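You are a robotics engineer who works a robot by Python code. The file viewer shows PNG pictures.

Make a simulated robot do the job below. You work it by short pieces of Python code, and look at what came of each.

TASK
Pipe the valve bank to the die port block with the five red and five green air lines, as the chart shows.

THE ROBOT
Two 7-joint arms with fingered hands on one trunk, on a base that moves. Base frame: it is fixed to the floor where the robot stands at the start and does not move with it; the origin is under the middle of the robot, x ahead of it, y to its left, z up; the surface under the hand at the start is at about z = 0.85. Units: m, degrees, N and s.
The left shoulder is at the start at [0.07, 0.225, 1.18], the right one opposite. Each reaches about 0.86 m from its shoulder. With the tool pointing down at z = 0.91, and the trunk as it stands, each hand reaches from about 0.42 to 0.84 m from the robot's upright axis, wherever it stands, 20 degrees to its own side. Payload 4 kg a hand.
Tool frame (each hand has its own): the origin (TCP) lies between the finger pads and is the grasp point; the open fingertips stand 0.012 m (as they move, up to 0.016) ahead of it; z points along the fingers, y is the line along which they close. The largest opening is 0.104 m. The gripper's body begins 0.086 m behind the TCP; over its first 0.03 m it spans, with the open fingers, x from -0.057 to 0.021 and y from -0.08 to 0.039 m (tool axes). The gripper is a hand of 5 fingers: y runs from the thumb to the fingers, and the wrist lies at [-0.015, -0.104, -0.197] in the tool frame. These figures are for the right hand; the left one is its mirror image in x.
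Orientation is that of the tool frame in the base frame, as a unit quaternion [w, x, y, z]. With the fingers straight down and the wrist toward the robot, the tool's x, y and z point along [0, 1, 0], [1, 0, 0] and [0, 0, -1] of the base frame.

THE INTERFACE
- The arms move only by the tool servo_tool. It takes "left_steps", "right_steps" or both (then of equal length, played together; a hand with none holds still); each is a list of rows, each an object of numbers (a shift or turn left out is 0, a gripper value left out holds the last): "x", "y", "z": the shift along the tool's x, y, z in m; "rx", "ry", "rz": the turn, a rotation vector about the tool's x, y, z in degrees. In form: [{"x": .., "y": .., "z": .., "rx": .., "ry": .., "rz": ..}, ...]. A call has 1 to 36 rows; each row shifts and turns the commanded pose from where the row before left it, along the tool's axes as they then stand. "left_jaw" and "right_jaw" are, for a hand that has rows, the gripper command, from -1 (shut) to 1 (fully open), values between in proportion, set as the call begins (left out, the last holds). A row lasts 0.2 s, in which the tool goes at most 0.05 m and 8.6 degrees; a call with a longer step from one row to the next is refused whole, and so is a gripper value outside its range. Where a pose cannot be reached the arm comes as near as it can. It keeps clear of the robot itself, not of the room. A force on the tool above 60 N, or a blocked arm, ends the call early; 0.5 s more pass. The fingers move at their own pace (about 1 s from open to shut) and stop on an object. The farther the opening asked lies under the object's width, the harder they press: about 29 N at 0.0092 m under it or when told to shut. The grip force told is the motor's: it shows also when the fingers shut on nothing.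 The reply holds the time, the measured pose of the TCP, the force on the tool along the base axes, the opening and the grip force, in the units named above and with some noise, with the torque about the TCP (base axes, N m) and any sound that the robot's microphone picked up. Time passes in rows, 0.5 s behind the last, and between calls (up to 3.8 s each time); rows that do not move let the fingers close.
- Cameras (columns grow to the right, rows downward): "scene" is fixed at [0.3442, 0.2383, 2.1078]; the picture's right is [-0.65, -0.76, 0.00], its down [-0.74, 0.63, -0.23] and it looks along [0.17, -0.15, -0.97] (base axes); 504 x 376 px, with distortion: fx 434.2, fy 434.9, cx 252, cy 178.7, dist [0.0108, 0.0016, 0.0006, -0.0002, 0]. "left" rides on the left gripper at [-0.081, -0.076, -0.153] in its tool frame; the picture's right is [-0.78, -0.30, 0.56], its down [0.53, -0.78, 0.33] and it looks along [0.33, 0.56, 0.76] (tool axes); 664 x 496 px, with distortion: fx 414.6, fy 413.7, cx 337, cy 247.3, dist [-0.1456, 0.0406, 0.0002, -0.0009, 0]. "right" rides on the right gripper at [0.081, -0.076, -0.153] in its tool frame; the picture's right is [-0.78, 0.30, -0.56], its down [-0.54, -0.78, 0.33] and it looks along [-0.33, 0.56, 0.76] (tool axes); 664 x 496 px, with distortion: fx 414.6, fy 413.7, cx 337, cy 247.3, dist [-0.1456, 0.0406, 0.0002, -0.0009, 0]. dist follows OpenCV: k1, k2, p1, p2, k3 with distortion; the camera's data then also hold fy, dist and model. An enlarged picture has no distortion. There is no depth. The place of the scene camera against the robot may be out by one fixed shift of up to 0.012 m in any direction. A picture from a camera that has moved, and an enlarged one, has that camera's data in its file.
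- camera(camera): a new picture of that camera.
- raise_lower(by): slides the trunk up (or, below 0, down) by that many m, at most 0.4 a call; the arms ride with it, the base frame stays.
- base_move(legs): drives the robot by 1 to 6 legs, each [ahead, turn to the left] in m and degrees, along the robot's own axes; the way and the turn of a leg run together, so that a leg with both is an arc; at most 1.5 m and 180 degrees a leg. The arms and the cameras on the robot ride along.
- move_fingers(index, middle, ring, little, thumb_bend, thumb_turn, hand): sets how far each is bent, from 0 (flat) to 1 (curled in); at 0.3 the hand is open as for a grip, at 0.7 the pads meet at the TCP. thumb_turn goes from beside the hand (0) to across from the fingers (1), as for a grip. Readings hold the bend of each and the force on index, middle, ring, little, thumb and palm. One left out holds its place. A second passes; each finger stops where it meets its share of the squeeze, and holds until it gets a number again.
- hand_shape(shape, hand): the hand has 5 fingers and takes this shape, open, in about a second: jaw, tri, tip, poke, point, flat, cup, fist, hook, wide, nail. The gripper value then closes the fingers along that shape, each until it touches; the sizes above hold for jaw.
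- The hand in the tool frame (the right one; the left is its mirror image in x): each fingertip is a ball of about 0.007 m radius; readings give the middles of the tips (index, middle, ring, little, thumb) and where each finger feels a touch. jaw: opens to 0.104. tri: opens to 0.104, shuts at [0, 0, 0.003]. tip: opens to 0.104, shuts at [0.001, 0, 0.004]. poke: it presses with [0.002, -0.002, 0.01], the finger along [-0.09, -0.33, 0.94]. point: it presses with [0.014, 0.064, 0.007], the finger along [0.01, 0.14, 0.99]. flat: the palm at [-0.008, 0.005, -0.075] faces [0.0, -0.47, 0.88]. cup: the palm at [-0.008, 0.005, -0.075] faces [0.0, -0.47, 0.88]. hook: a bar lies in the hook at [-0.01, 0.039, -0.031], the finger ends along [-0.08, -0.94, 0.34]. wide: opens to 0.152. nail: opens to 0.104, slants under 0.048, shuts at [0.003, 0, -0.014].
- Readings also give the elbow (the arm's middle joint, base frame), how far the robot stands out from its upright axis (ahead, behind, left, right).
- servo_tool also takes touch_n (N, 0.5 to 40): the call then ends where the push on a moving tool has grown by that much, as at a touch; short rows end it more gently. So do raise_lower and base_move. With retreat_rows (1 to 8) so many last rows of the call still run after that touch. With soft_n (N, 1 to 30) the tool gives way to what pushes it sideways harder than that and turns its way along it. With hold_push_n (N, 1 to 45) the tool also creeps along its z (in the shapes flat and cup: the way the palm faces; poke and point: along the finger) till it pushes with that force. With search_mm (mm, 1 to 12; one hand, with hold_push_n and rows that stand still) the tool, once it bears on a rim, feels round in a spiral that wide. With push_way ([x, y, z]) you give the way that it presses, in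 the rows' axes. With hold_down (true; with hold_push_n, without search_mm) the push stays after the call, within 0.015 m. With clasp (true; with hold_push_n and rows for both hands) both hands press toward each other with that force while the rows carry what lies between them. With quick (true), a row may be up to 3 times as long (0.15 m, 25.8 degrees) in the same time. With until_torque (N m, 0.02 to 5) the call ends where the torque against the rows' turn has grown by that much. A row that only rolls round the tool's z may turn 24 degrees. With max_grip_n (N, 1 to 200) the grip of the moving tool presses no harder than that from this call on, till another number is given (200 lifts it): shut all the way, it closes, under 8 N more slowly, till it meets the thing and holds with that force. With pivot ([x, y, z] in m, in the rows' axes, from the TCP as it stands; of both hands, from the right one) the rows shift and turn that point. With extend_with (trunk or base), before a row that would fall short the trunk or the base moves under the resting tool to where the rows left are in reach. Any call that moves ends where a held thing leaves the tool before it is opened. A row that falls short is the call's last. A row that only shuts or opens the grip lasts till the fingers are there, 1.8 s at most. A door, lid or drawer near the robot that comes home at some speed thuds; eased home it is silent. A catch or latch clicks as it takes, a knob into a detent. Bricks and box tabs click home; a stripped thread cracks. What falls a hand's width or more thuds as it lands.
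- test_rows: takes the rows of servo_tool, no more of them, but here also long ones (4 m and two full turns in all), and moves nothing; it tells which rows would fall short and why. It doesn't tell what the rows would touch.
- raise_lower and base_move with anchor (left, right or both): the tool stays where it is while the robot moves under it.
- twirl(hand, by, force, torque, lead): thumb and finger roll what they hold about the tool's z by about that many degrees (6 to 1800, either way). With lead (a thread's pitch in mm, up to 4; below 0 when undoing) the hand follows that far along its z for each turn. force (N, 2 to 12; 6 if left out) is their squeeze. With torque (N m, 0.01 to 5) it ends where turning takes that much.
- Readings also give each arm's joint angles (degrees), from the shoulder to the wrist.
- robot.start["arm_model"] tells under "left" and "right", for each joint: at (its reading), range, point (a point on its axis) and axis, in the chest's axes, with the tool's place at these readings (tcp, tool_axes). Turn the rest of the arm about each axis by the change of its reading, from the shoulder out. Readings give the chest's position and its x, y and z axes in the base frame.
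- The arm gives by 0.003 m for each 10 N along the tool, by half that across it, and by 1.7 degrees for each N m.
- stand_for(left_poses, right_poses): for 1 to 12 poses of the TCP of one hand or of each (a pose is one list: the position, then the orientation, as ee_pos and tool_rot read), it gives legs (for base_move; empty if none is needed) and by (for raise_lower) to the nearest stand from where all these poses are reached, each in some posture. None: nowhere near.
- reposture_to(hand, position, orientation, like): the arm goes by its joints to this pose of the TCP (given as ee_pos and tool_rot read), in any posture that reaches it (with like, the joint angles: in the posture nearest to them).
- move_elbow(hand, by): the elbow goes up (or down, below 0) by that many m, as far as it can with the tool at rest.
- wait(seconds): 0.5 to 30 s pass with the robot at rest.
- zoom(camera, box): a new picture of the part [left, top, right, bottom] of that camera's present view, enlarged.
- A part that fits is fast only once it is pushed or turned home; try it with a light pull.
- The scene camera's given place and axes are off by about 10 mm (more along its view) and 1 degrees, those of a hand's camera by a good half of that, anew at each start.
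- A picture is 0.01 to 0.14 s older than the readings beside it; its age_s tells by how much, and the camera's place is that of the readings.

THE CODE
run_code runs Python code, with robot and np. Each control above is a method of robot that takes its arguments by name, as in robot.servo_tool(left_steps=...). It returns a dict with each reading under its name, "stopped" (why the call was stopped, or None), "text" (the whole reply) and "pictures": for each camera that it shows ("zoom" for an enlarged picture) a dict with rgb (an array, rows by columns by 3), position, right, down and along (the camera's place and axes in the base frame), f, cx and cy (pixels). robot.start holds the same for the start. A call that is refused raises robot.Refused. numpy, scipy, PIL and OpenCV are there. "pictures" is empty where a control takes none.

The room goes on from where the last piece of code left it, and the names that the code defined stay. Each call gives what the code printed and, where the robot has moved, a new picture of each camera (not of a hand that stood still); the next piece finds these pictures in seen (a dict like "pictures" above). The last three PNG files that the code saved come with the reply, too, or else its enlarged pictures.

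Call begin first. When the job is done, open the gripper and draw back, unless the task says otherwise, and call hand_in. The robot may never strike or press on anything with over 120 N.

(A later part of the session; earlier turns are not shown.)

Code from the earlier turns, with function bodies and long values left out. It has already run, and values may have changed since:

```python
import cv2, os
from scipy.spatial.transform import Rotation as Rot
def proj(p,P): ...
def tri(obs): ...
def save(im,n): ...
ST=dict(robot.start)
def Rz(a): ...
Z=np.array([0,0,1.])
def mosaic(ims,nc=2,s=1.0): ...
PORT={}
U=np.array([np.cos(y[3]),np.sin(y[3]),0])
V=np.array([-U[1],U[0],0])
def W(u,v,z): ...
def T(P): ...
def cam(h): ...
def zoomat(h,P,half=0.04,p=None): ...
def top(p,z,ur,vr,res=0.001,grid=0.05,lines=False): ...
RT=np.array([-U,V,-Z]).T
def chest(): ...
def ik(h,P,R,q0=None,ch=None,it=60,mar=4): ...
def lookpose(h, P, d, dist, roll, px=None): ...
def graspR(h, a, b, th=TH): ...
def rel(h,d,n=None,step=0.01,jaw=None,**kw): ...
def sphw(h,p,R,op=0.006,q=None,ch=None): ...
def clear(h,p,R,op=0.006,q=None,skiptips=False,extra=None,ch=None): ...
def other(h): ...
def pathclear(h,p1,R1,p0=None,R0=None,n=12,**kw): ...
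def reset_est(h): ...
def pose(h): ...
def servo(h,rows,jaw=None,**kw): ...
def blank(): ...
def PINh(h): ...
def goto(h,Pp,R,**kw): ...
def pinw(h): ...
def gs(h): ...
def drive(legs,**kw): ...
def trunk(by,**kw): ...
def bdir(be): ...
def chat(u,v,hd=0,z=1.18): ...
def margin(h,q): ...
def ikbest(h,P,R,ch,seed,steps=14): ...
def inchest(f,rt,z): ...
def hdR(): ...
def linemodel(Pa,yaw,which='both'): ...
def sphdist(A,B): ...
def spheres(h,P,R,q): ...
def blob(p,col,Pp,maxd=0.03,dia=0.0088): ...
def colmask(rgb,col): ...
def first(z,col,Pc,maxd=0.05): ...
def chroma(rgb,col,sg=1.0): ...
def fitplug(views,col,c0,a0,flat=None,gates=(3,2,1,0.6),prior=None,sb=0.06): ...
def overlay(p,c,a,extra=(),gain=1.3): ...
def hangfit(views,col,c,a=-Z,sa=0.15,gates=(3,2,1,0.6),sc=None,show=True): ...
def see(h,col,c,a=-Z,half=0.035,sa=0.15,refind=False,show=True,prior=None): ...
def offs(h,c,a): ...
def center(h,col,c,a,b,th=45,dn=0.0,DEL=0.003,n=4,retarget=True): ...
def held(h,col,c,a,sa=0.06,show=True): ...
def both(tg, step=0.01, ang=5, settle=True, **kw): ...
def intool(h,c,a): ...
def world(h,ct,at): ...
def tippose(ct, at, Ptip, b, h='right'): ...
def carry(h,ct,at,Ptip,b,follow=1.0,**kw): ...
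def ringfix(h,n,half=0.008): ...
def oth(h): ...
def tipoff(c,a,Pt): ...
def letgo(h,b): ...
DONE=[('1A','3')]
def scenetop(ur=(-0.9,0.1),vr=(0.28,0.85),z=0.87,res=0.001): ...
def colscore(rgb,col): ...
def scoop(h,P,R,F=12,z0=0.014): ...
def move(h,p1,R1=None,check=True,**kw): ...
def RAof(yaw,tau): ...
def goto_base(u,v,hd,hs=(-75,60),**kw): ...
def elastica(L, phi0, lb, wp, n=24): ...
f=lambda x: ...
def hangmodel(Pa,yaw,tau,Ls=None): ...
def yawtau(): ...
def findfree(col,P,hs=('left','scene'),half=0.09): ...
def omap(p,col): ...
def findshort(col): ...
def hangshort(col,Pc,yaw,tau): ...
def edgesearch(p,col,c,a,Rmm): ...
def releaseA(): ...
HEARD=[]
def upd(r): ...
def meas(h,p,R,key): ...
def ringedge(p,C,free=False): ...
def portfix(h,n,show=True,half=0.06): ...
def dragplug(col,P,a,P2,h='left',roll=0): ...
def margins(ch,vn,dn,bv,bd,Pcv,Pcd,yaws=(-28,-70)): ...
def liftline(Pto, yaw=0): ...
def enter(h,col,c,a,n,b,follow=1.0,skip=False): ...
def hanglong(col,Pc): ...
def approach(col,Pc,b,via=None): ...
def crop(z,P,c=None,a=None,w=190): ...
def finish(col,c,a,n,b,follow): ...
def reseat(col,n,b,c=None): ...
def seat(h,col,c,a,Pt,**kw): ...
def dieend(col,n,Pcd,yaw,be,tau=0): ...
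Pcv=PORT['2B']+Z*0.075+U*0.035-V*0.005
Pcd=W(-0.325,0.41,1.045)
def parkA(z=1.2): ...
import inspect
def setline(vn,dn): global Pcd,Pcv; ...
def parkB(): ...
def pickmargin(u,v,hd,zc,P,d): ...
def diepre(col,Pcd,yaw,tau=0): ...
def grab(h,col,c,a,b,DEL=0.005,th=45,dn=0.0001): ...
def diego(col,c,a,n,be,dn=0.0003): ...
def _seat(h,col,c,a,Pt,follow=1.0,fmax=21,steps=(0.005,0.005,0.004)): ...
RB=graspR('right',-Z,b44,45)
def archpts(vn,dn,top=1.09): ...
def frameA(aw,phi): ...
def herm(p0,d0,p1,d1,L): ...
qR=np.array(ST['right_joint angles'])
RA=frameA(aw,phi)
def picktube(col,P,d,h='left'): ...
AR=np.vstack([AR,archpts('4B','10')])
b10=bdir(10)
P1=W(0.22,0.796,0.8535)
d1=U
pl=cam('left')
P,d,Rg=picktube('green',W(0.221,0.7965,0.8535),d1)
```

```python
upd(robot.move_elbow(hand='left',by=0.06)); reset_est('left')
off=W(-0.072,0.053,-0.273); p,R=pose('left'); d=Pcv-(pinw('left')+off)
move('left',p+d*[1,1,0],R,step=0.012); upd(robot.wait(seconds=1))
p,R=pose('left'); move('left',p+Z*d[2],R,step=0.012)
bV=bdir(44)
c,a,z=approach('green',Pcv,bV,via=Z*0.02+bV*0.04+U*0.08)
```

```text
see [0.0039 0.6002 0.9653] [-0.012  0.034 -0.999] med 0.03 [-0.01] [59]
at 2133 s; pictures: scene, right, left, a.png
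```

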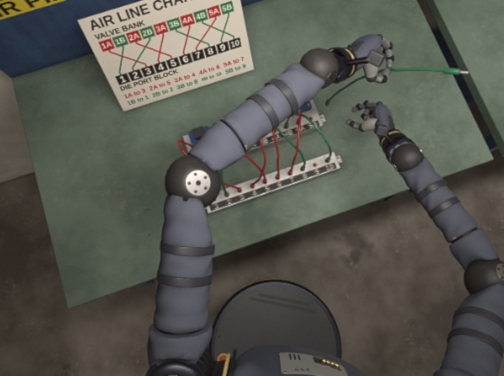

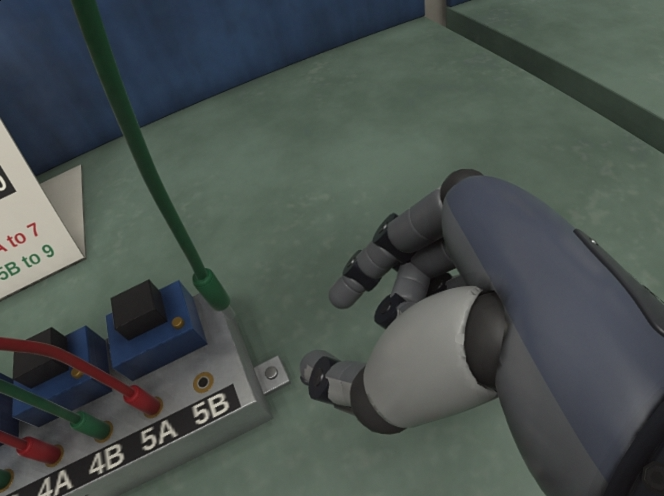

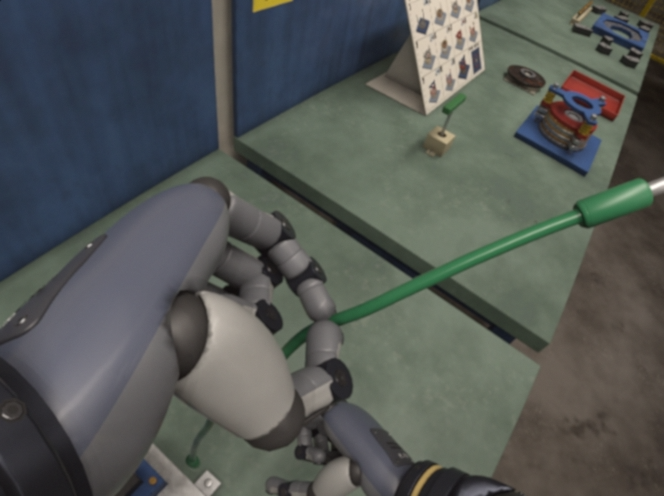

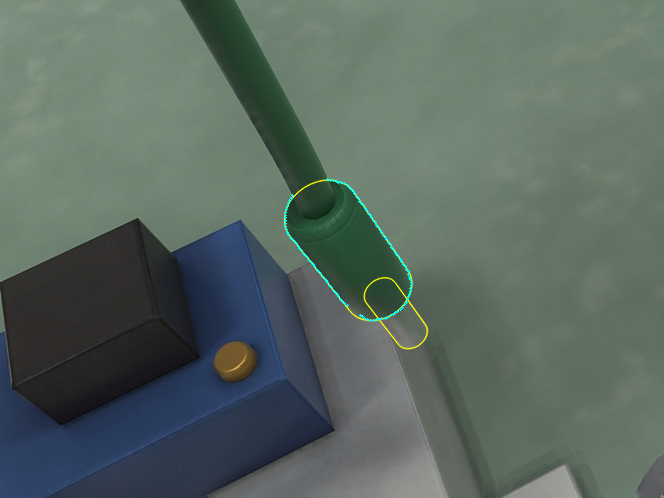

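```python
c,a,z=grab('right','green',c,a,bV,DEL=0.006,th=49)
bV=bdir(48)
finish('green',c,a,'5B',bV,1.0); print(HEARD[-2:])
```

```text
see [0.0047 0.5995 0.9669] [-0.012  0.035 -0.999] med 0.03 [-0.0] [50]
offs [-1.64  1.35  7.48] (0.04323494658062729, [-0.01], [42])
offs [ 0.83 -0.19  6.34] (0.04715617587388171, [-0.01], [42])
offs [ 0.42 -0.66  5.83] (0.051628351909297994, [-0.01], [41])
offs [-0.36 -0.36  5.82] (0.04938080671963933, [-0.01], [42])
held t 2140.0 w 0.0068 F 5.9 offs [-1.86  1.91  3.43] th 38.9 a [-0.144  0.143 -0.979] 0.05 [29] [[0.001, 0.011, 0.0037], [0.0005, -0.0103, 0.0028]]
see [0.0027 0.602  0.9658] [-0.158  0.116 -0.981] med 0.05 [-0.0] [39]
offs [ 0.81 -0.42  5.05] (0.05060639638752064, [-0.0], [41])
held t 2147.6 w 0.0065 F 6.3 offs [1.21 0.01 4.09] th 48.2 a [-0.169  0.126 -0.977] 0.06 [33] [[0.002, 0.0103, 0.0037], [0.0004, -0.0121, 0.0023]]
held t 2149.4 w 0.0055 F 6.1 offs [ 1.69 -0.02  3.66] th 44.9 a [-0.042  0.046 -0.998] 0.04 [30] [[0.002, 0.0103, 0.0037], [0.0013, -0.012, 0.0031]]
rings [('5A', 184, [1.5, -0.7]), ('5B', 112, [1.7, -0.9])]
 aim [-0.4 -0.4  3.8] ring True th 43.5 [ 1.7 -0.   3.8]
 aim [0.3 1.9 3.1] ring True th 41.8 [1.7 0.  3.8]
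 aim [-0.4 -0.3  3.1] ring True th 41.7 [ 1.7 -0.   3.8]
touch
tip-port [ 0.2  0.6 -5. ] [ 0.01 -0.01 -1.  ] [0.6, 0.1, 1.5]
  >> heard: snap
push [(4.3, 1.8), (6.9, 1.6), (11.4, 2.1), (11.8, 1.5), (12.6, 0.7), (11.1, 0.2), (12.8, 2.1)] snap True pinch z 0.9056
pull [(3.4, 0.4), (0.6, 1.5), (0.4, 2.2), (-0.4, 2.2), (-0.1, 1.4), (0.0, 0.3), (0.1, 1.7), (-0.1, 1.5), (-1.4, 0.4)] pinch z 0.9085
last push 4.5
[(2044.3, 'snap'), (2162.4, 'snap')]
at 2180 s; pictures: scene, right, left, a.png
```

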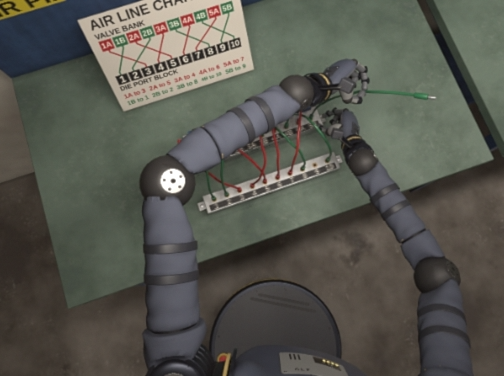

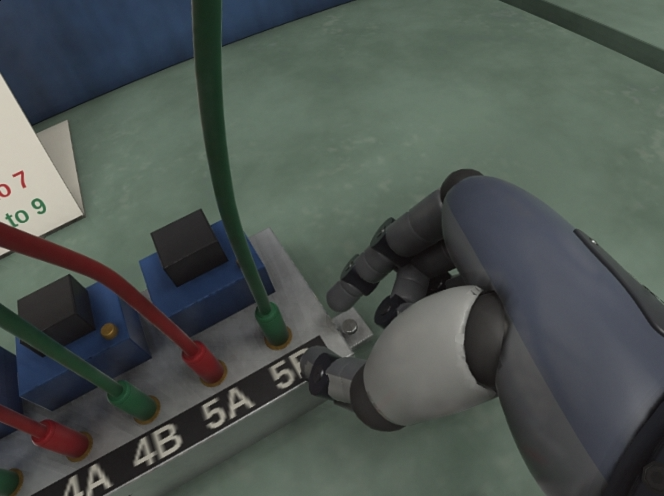

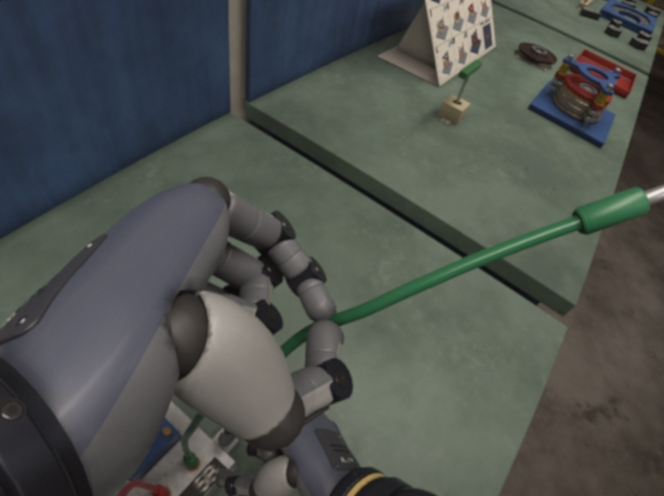

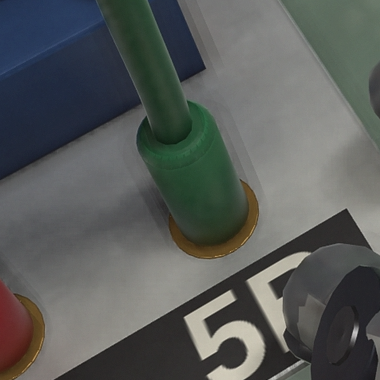

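```python
rel('right',bV*0.03+U*0.04+Z*0.01,step=0.015); rel('right',bV*0.03+Z*0.03+U*0.04,step=0.02); DONE.append('5B')
goto('right',W(0.23,0.30,1.02),RB,jaw=-0.55)
AR=np.vstack([AR,archpts('5A','7',1.10)]); V0=PORT['5B']+Z*0.028
goto('left',W(0.015,0.525,1.15),RAof(-50,20),step=0.012,ang=4)
goto('left',W(0.012,0.50,1.12),RAof(-65,0),step=0.012,ang=4)
PA=W(0.012,0.428,1.068)
p0,R0=pinw('left'),pose('left')[1]; rv=Rot.from_matrix(R0.T@RA).as_rotvec()
for t in (0,0.5,1):
    P_=p0+(PA-p0)*t; R_=R0@Rot.from_rotvec(rv*t).as_matrix(); Cw,r,N=sphw('left',P_-R_@PINh('left'),R_)
    print(t,round(np.linalg.norm(P_-V0),3),round(herm(V0,Z,P_,R_[:,0],0.267)[0]),(np.linalg.norm(Cw[:,None]-AR[None],axis=2)-r[:,None]).min().round(3))
goto('left',PA,RA,step=0.008,ang=3); upd(robot.wait(seconds=1)); gs('left')
P0=PA+U*0.05-V*0.065-Z*0.105
zl=zoomat('left',P0,0.07); zs=zoomat('scene',P0,0.07); save(mosaic([overlay(zl,None,None,[P0]),overlay(zs,None,None,[P0])],2,1.0),'a.png')
```

```text
0 0.227 15 0.048
0.5 0.224 16 0.04
1 0.23 21 0.045
left t 2196.0 w 0.0 F 15.9 f [0.2, -0.2, 0.0] touch []
at 2196 s; pictures: scene, right, left, a.png
```

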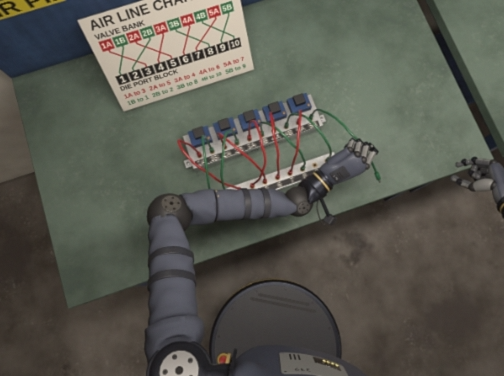

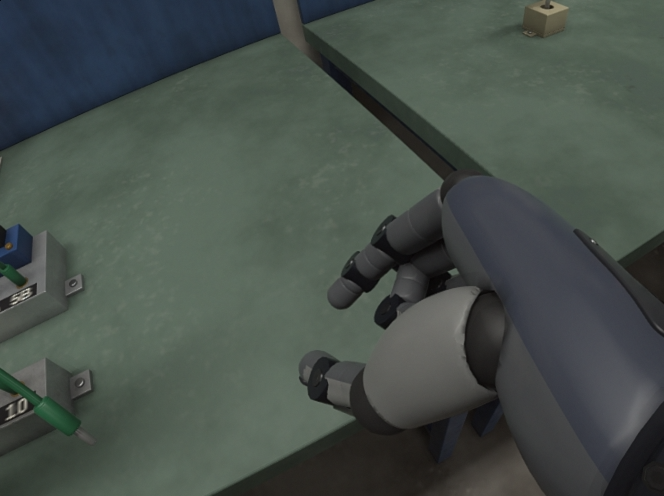

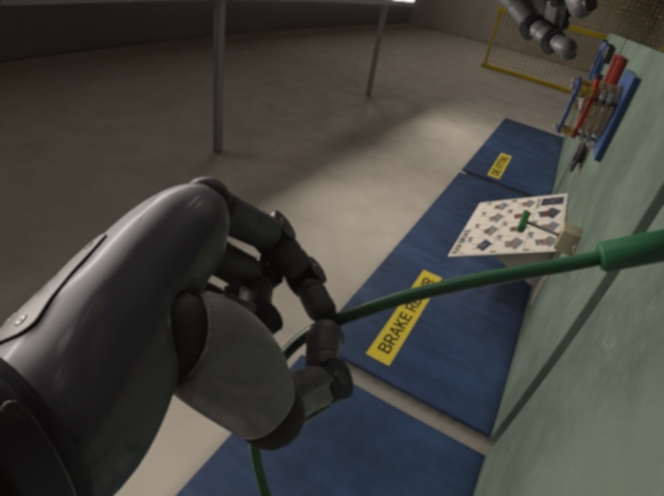

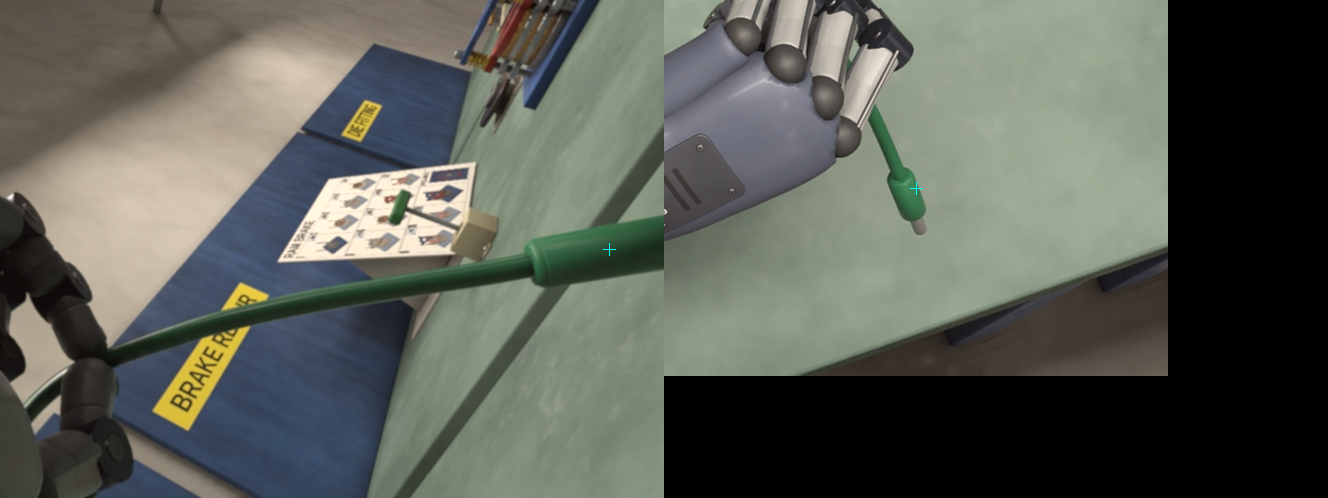

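```python
r1,e1=tri([(zs,(900-664,176)),(zl,(535,264))]); a=W(0.27,-0.5,-0.82); a/=np.linalg.norm(a); c=r1+a*0.014-Z*0.003; print(T(c),e1)
RB_=graspR('right',a,b10,45); pb=c-a*0.006-RB_@PINh('right'); qb,m=ikbest('right',pb,RB_,chest(),qR,steps=6); print(round(m),clear('right',pb,RB_,op=0.02,q=qb,extra=other('right')))
bp=b10-a*(a@b10); bp/=np.linalg.norm(bp); P1=c+bp*0.07
print(pathclear('right',P1+bp*0.05-RB_@PINh('right'),RB_))
goto('right',P1+bp*0.05,RB_,step=0.015,jaw=-0.55); goto('right',P1,RB_,step=0.012); upd(robot.wait(seconds=0.5))
c,a,z=see('right','green',c,a,sa=0.3,half=0.05,refind=True); c,a,z=see('right','green',c,a,sa=0.3,half=0.05); save(overlay(z,c,a),'a.png')
```

```text
[0.0564 0.3618 0.9618] [0.0001, 0.0001]
52 (0.0418, 'cam', 'extra')
(0.1323, 'itip', 'table', 1.0)
see [0.0567 0.3615 0.9636] [ 0.249 -0.497 -0.831] med 0.01 [0.0] [62]
see [0.0567 0.3615 0.9637] [ 0.247 -0.496 -0.832] med 0.01 [0.0] [62]
at 2200 s; pictures: scene, right, a.png
```

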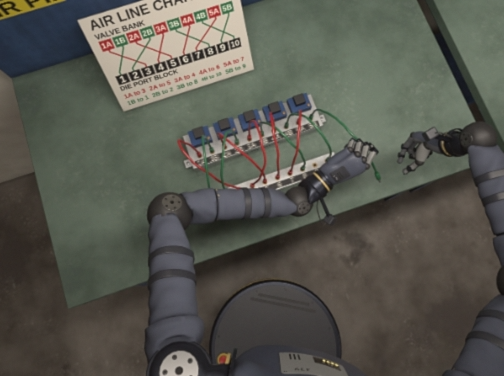

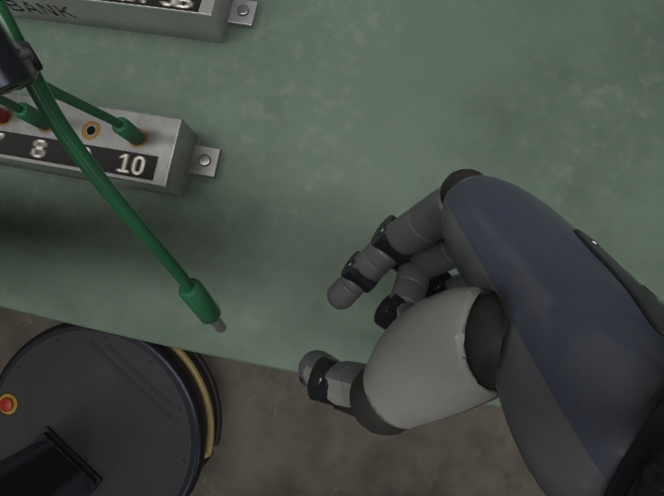

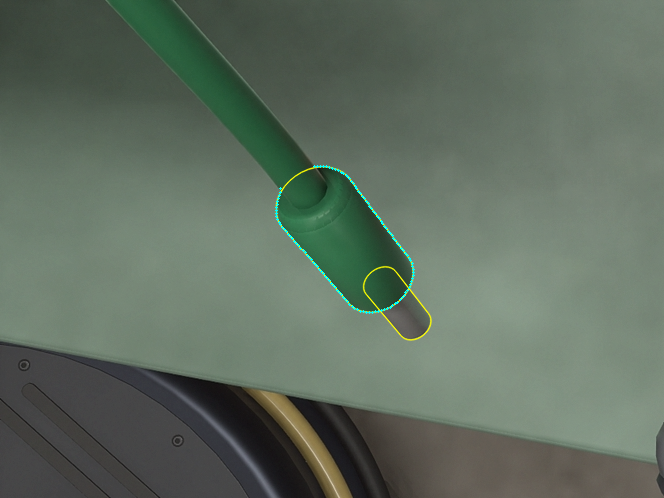

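```python
c,a,z=grab('right','green',c,a,b10,DEL=0.0075,dn=0.0003,th=41); gs('right'); print(offs('right',c,a))
```

```text
see [0.0567 0.3607 0.964 ] [ 0.254 -0.498 -0.829] med 0.02 [0.0] [56]
offs [-0.19  1.11  8.74] (0.026067827724161087, [-0.0], [43])
offs [0.02 0.5  8.02] (0.03006823491249188, [-0.0], [42])
offs [ 0.24 -0.13  6.91] (0.03875401423402232, [-0.0], [45])
held t 2206.2 w 0.0062 F 6.4 offs [ 0.71 -0.36  4.79] th 40.3 a [ 0.24  -0.508 -0.827] 0.04 [31] [[0.0017, 0.0094, 0.0041], [0.001, -0.0126, 0.0034]]
right t 2206.2 w 0.0062 F 6.4 f [-1.1, -0.4, -0.7] touch [[0.0016, 0.0048, 0.0047], [0.0004, -0.0075, 0.0044]]
[ 0.7121 -0.362   4.7882]
at 2206 s; pictures: scene, right, a.png
```

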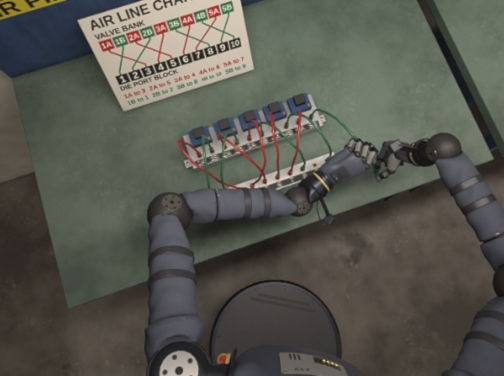

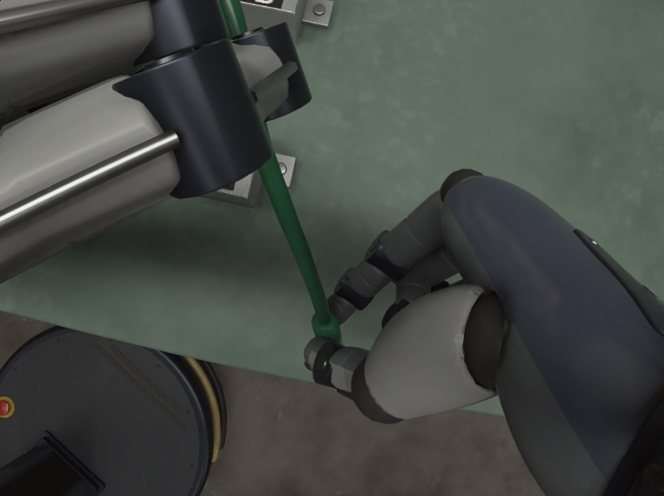

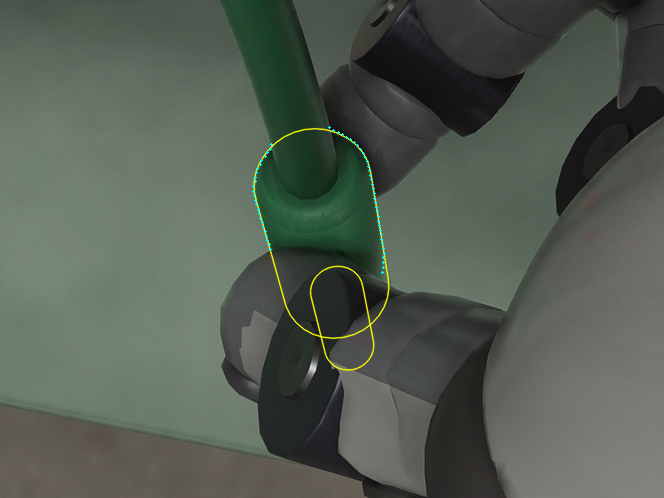

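```python
servo('left',[{}]*3,jaw=-0.25); zA=pose('left')[1][:,2]
rel('left',-zA*0.06,step=0.012); rel('left',-zA*0.03+Z*0.08-U*0.03,step=0.02)
goto('left',W(-0.27,0.42,1.27),RAof(-45,0),step=0.02,ang=5)
c,a,z=held('right','green',c,a)
for Pt_,be in ((W(0.02,0.39,0.985),45),(W(-0.05,0.405,0.98),70),(PORT['9']+bdir(88)*0.033+Z*0.04,88)):
    ct,at=intool('right',c,a); carry('right',ct,at,Pt_,bdir(be),follow=0,step=0.01,ang=3.5)
    c,a,z=held('right','green',*world('right',ct,at)); gs('right')
    if abs(offs('right',c,a)[0])>2.5: break
save(overlay(z,c,a),'b.png'); bD=bdir(88)
```

```text
held t 2214.7 w 0.0065 F 6.3 offs [ 0.71 -0.9   4.37] th 40.4 a [ 0.244 -0.501 -0.83 ] 0.03 [31] [[0.0017, 0.0094, 0.0041], [0.001, -0.0126, 0.0034]]
held t 2218.3 w 0.007 F 5.8 offs [ 0.88 -0.67  3.85] th 47.3 a [ 0.077 -0.092 -0.993] 0.02 [33] [[0.0017, 0.0094, 0.0041], [0.001, -0.0126, 0.0034]]
right t 2218.3 w 0.007 F 5.8 f [0.2, -0.1, -0.5] touch [[0.0021, 0.0055, 0.0053], [0.0013, -0.0074, 0.0044]]
held t 2220.6 w 0.007 F 6.1 offs [ 0.97 -0.8   3.68] th 49.9 a [ 0.011 -0.045 -0.999] 0.03 [35] [[0.0017, 0.0094, 0.0041], [0.001, -0.0126, 0.0034]]
right t 2220.6 w 0.007 F 6.1 f [-0.1, -0.1, -0.9] touch [[0.0022, 0.0044, 0.0043], [0.0014, -0.007, 0.0034]]
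held t 2222.3 w 0.007 F 5.7 offs [ 0.98 -0.85  3.62] th 48.2 a [ 0.006  0.029 -1.   ] 0.03 [34] [[0.0017, 0.0094, 0.0041], [0.001, -0.0126, 0.0034]]
right t 2222.3 w 0.007 F 5.7 f [0.0, -0.7, 0.7] touch [[0.0018, 0.0045, 0.005], [0.0022, -0.0066, 0.0039]]
at 2222 s; pictures: scene, right, left, b.png
```

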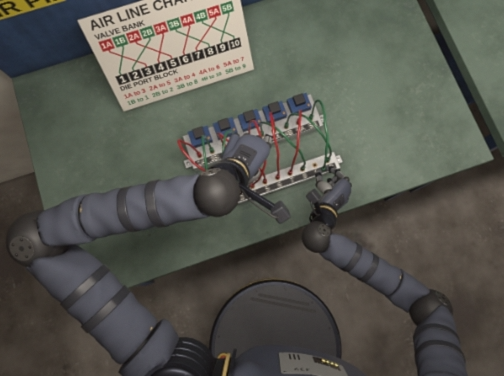

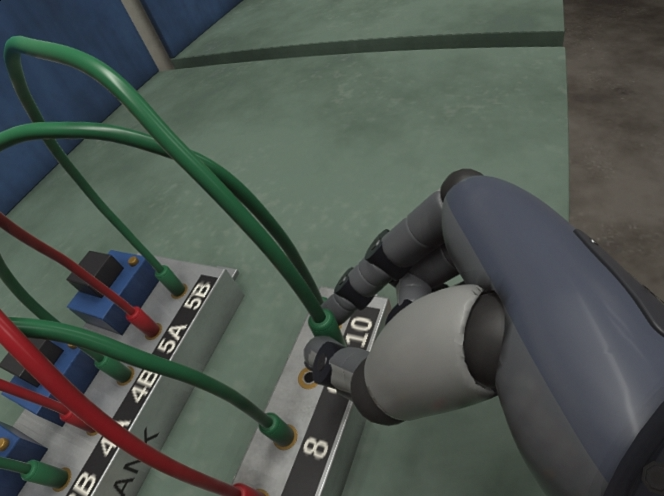

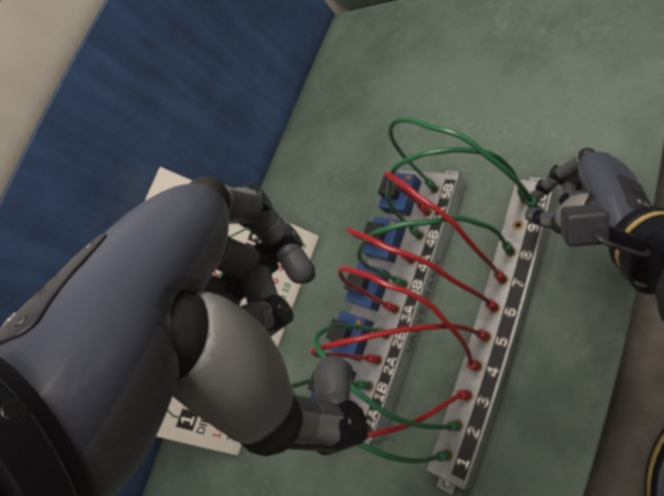

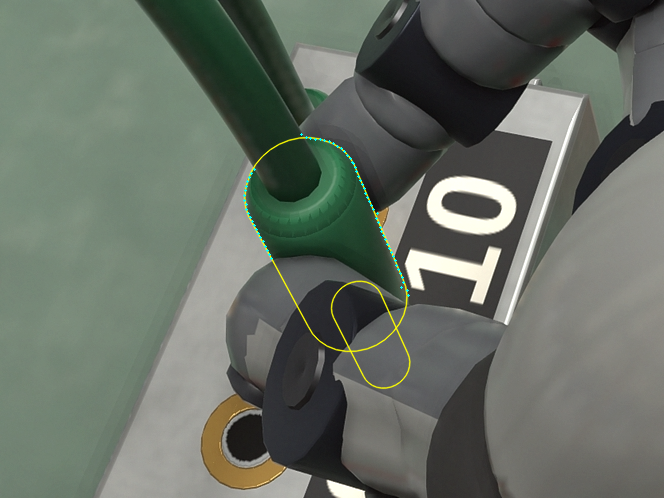

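```python
finish('green',c,a,'9',bD,0)
rel('right',bD*0.06+Z*0.05,step=0.02); DONE.append('9'); print(HEARD)
```

```text
held t 2223.5 w 0.007 F 6.0 offs [ 1.   -0.81  3.55] th 46.3 a [ 0.004  0.033 -0.999] 0.02 [33] [[0.0017, 0.0094, 0.0041], [0.001, -0.0126, 0.0034]]
rings [('9', 136, [0.9, -0.6])]
 aim [0.  2.1 3.9] ring True th 43.9 [ 1.  -0.9  3.6]
 aim [-0.3 -0.3  3.1] ring False th 43.8 [ 1.  -0.8  3.6]
touch
tip-port [-0.1 -0.  -4.7] [-0.  0. -1.] [-0.3, 0.3, 0.8]
  >> heard: snap
push [(5.3, 0.3), (5.9, 0.8), (9.7, 2.2), (10.9, 1.3), (12.6, 0.9), (10.7, 0.9), (12.7, 0.5)] snap True pinch z 0.9057
pull [(2.1, 2.4), (1.6, 0.2), (-0.9, 0.1)] pinch z 0.9078
last push 5.3
[(744.3, 'snap'), (889.4, 'snap'), (936.2, 'snap'), (1072.4, 'snap'), (1126.7, 'snap'), (1236.4, 'snap'), (1312.5, 'snap'), (1437.6, 'snap'), (1488.5, 'snap'), (1590.4, 'snap'), (1651.9, 'snap'), (1779.8, 'snap'), (1849.7, 'snap'), (1964.3, 'snap'), (2044.3, 'snap'), (2162.4, 'snap'), (2233.2, 'snap')]
at 2244 s; pictures: scene, right, a.png
```

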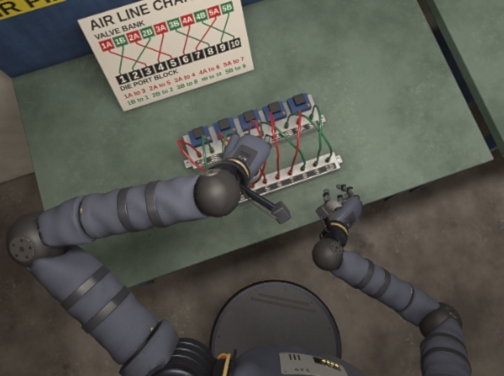

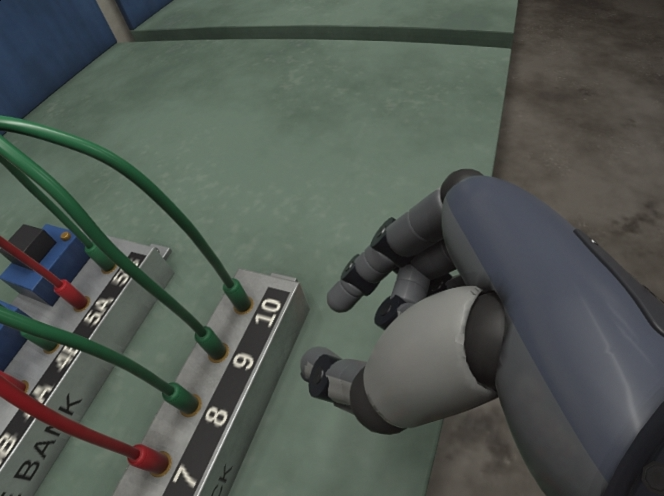

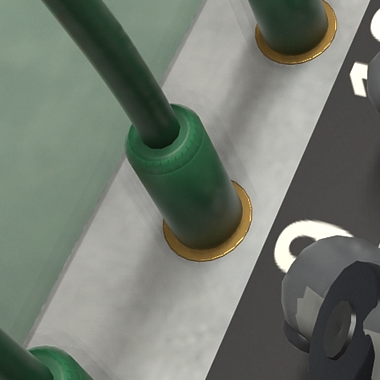

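```python
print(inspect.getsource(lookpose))
AR=np.vstack([AR,archpts('5B','9',1.10)])
goto('right',W(0.05,0.28,1.03),graspR('right',-Z,bdir(50),45),jaw=-0.55)
goto('left',W(-0.50,0.36,1.27),RAof(-30,0),step=0.03)
blank()
```

```text
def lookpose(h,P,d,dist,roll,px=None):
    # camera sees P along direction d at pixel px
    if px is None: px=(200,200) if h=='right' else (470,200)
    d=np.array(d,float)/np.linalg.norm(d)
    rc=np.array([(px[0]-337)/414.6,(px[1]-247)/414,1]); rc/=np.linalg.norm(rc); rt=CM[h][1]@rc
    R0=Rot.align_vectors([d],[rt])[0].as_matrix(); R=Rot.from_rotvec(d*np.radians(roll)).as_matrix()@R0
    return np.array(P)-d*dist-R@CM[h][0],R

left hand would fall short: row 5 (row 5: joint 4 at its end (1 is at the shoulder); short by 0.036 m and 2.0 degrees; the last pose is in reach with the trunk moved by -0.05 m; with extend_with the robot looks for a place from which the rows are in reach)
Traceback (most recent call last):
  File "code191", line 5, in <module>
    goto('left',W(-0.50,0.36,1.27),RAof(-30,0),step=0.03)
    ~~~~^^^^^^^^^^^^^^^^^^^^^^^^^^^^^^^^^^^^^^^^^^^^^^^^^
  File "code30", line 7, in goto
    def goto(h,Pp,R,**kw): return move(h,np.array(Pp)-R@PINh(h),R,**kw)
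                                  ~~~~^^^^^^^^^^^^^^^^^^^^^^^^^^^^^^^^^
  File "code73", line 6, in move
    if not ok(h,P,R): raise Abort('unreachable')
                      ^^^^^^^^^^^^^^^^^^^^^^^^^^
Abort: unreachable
at 2246 s; pictures: scene, right
```

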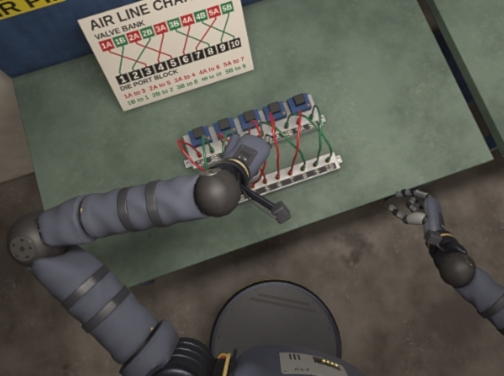

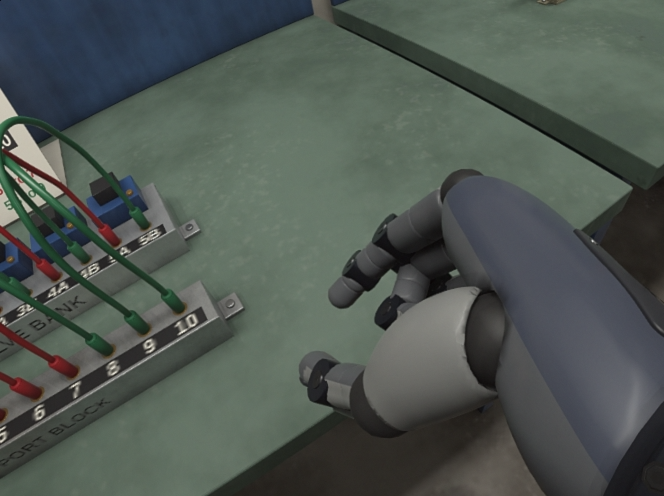

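```python
drive([[-0.2,0]]); print(T(pinw('left')),T(pinw('right')))
goto('left',W(-0.55,0.30,1.27),RAof(-30,0),step=0.03)
def viewpose(P,d,dist,px=(250,200)):
    out=[]; q0=np.array(ST['right_joint angles'])
    for roll in range(0,360,10):
        p,R=lookpose('right',P,d,dist,roll,px); q=ik('right',p,R,it=30,mar=8)
        if q is None: continue
        Cw,r,N=sphw('right',p,R,0.023,q); dar=(np.linalg.norm(Cw[:,None]-AR[None],axis=2)-r[:,None]).min(); cl=clear('right',p,R,op=0.023,q=q,extra=other('right'))[0]
        if min(dar,cl)>0.04: out.append((np.linalg.norm(q-q0),p,R,round(dar,3),cl,roll))
    return sorted(out,key=lambda x:x[0])
Pm=W(-0.21,0.50,0.91); d=W(-0.15,1,-0.42)
o=viewpose(Pm,d,0.40); print([(round(x[0]),)+x[3:] for x in o[:5]])
_,p,R,*_r=o[0]; print(T(p),pathclear('right',p,R))
move('right',p,R,step=0.02,ang=5); pr=cam('right'); blank()
```

```text
base [ -0.458  -0.247 -29.956] 
[-0.374   0.2424  1.2728] [-0.0534  0.1022  1.0316]
[(68, np.float64(0.145), 0.0816, 190), (68, np.float64(0.142), 0.0874, 180), (69, np.float64(0.148), 0.0764, 200), (70, np.float64(0.139), 0.0864, 170), (71, np.float64(0.151), 0.0743, 210)]
[-0.167   0.272   0.9348] (0.0816, 'little', 'table', 1.0)
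at 2252 s; pictures: scene, right, left
```

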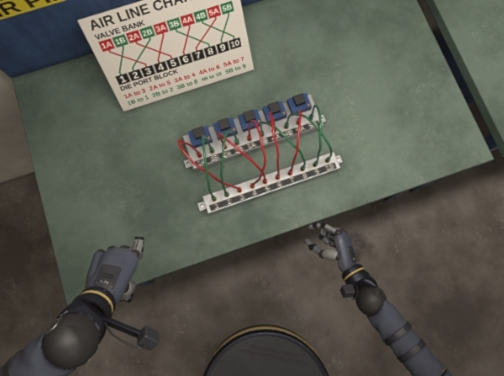

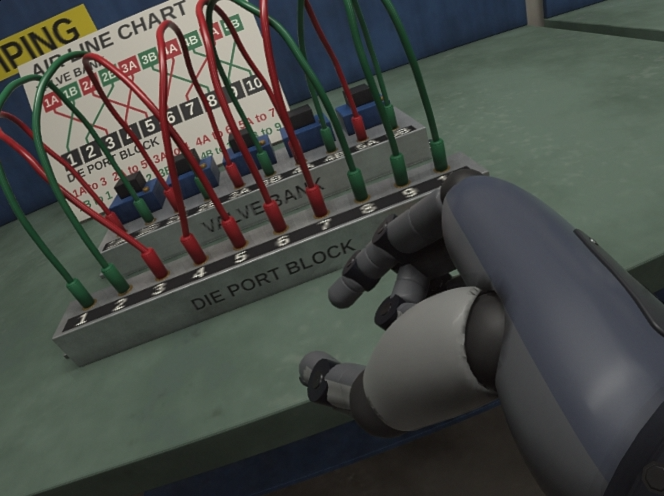

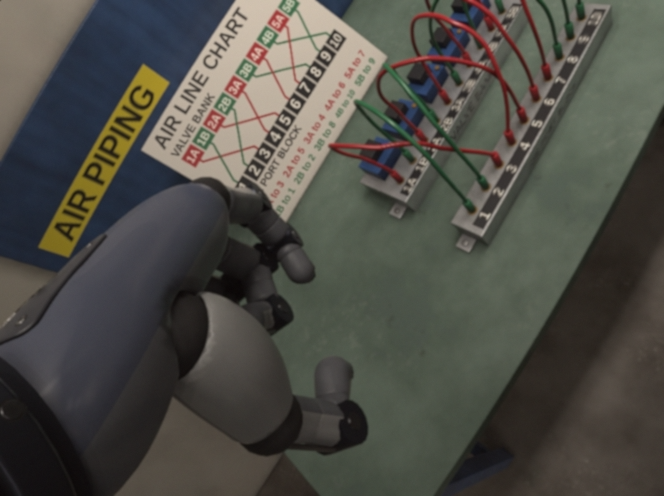

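```python
def tile(n,pr):
    P=PORT[n]+Z*0.010; z=zoomat('right',P,0.03,pr); uv=proj(z,P)[0]; k=z['f']/((P-z['position'])@z['along'])*0.027
    M=np.float32([[130/k,0,130-uv[0]*130/k],[0,130/k,130-uv[1]*130/k]]); im=cv2.warpAffine(z['rgb'],M,(260,260))
    im=np.clip(im.astype(float)*1.6,0,255).astype(np.uint8); cv2.putText(im,n,(4,22),cv2.FONT_HERSHEY_SIMPLEX,0.8,(255,255,0),2); return im
VN=['1A','1B','2A','2B','3A','3B','4A','4B','5A','5B']; DN=[str(i) for i in range(1,11)]
def sheet(ns,pr): t=[tile(n,pr) for n in ns]; return np.vstack([np.hstack(t[:5]),np.hstack(t[5:])])
save(sheet(DN,pr),'a.png'); save(sheet(VN,pr),'b.png')
zc=zoomat('scene',W(-0.345,0.86,1.0),0.25); save(zc['rgb'],'c.png')
```

```text
at 2252 s; pictures: a.png, b.png, c.png
```

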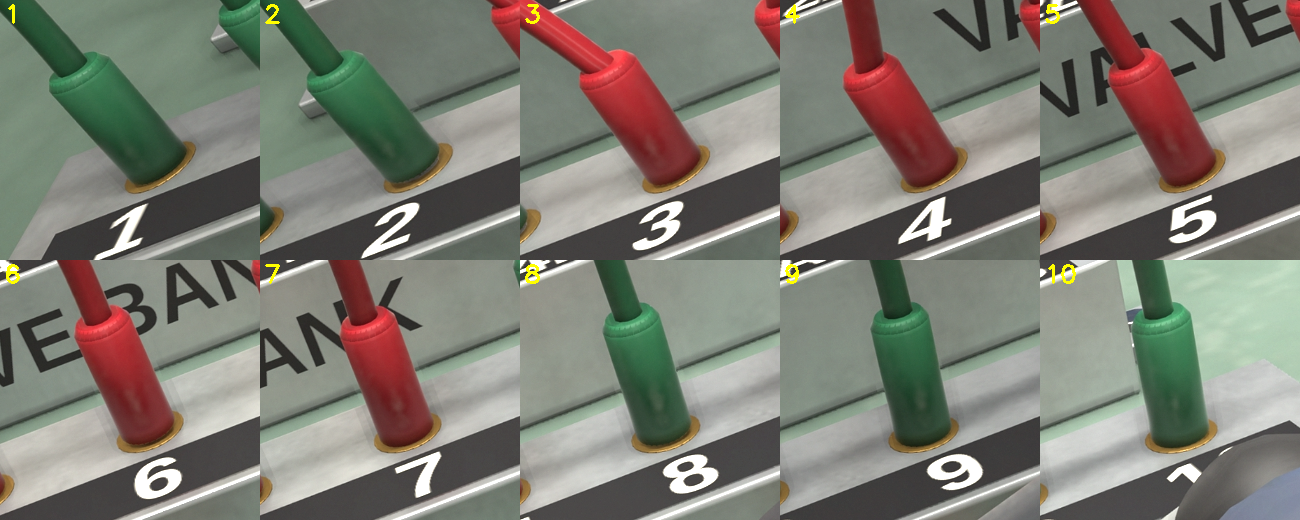

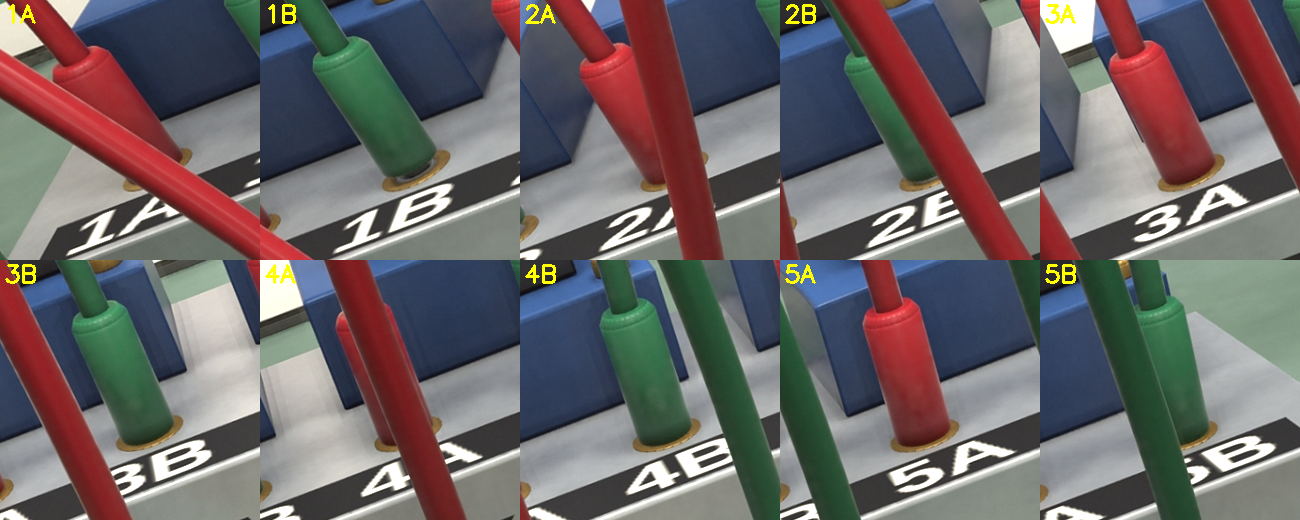

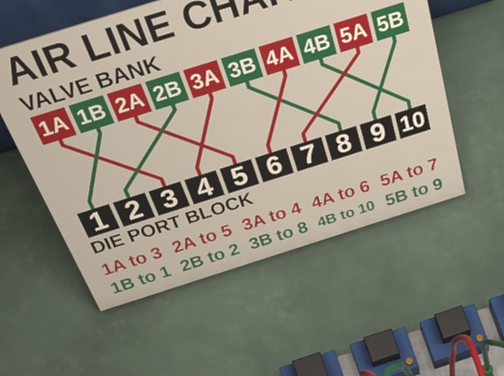

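```python
COL={n:('red' if n.endswith('A') else 'green') for n in VN}; COL.update({n:('red' if n in '34567' and n!='10' else 'green') for n in DN})
def gap(n,pr):
    P=PORT[n]+Z*0.0145; z=zoomat('right',P,0.03,pr)
    c,a,info=fitplug([z],COL[n],P,-Z,prior=lambda cc,aa: np.r_[(aa+Z)/0.01,((cc-P)@z['along'])/0.0005],gates=(3,2,1,0.6))
    # height along the port's axis that best matches the fitted centre
    v=(c-z['position']); v/=np.linalg.norm(v); A=np.array([Z,-v]).T; s=np.linalg.lstsq(A,z['position']-PORT[n],rcond=None)[0]
    return round((s[0]-0.014)*1e3,1),round(info[0],2),info[2][0],z
for ns in (DN,VN): print([(n,)+gap(n,pr)[:3] for n in ns])
Pm=W(-0.30,0.53,0.91); d=W(0.12,1,-0.30)
o=viewpose(Pm,d,0.40); print([(round(x[0]),)+x[3:] for x in o[:5]])
_,p,R,*_r=o[0]; print(T(p),pathclear('right',p,R)); blank()
```

```text
[('1', np.float64(-0.6), 0.05, 77), ('2', np.float64(0.5), 0.05, 75), ('3', np.float64(-0.4), 0.03, 73), ('4', np.float64(-0.8), 0.03, 72), ('5', np.float64(-0.6), 0.03, 71), ('6', np.float64(-0.3), 0.03, 70), ('7', np.float64(-0.8), 0.03, 71), ('8', np.float64(-1.1), 0.03, 69), ('9', np.float64(-0.8), 0.04, 71), ('10', np.float64(-0.9), 0.07, 72)]
[('1A', np.float64(-0.0), 0.03, 46), ('1B', np.float64(2.0), 0.07, 76), ('2A', np.float64(0.2), 0.04, 40), ('2B', np.float64(0.7), 0.07, 37), ('3A', np.float64(0.1), 0.03, 74), ('3B', np.float64(-0.1), 0.07, 73), ('4A', np.float64(-0.0), 0.03, 63), ('4B', np.float64(-0.1), 0.08, 73), ('5A', np.float64(-0.0), 0.03, 74), ('5B', np.float64(-0.3), 0.03, 40)]
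[(52, np.float64(0.119), 0.0619, 120), (54, np.float64(0.121), 0.056, 130), (54, np.float64(0.117), 0.0695, 110), (59, np.float64(0.115), 0.0789, 100), (60, np.float64(0.123), 0.0517, 140)]
[-0.2731  0.2997  0.9367] (0.0669, 'ttip', 'table', 1.0)
at 2252 s; pictures: none, as the robot has not moved
```

```python
move('right',p,R,step=0.02,ang=5); pr2=cam('right')
for ns in (DN,VN):
    out=[]
    for n in ns:
        uv=proj(pr2,PORT[n])[0]
        out.append((n,)+tuple(float(x) for x in gap(n,pr2)[:3]) if 15<uv[0]<650 and 15<uv[1]<480 else (n,))
    print(out)
save(sheet(VN[:5]+DN[:5],pr2),'a.png')
```

```text
[('1', -0.1, 0.02, 73.0), ('2', 0.8, 0.03, 73.0), ('3', 0.1, 0.03, 71.0), ('4', -0.2, 0.03, 72.0), ('5', -0.1, 0.03, 72.0), ('6', 2.1, 0.0, 0.0), ('7', 0.6, 0.0, 1.0), ('8', 0.5, 9.0, 0.0), ('9', 0.5, 9.0, 0.0), ('10', 0.5, 9.0, 0.0)]
[('1A', -0.0, 0.02, 73.0), ('1B', 1.6, 0.04, 61.0), ('2A', 0.0, 0.02, 50.0), ('2B', 0.4, 0.04, 72.0), ('3A', -0.1, 0.02, 53.0), ('3B', -0.5, 0.07, 71.0), ('4A', -0.4, 0.02, 72.0), ('4B', 0.5, 9.0, 0.0), ('5A', 5.9, 0.09, 1.0), ('5B', 0.5, 9.0, 0.0)]
at 2255 s; pictures: scene, right, a.png
```

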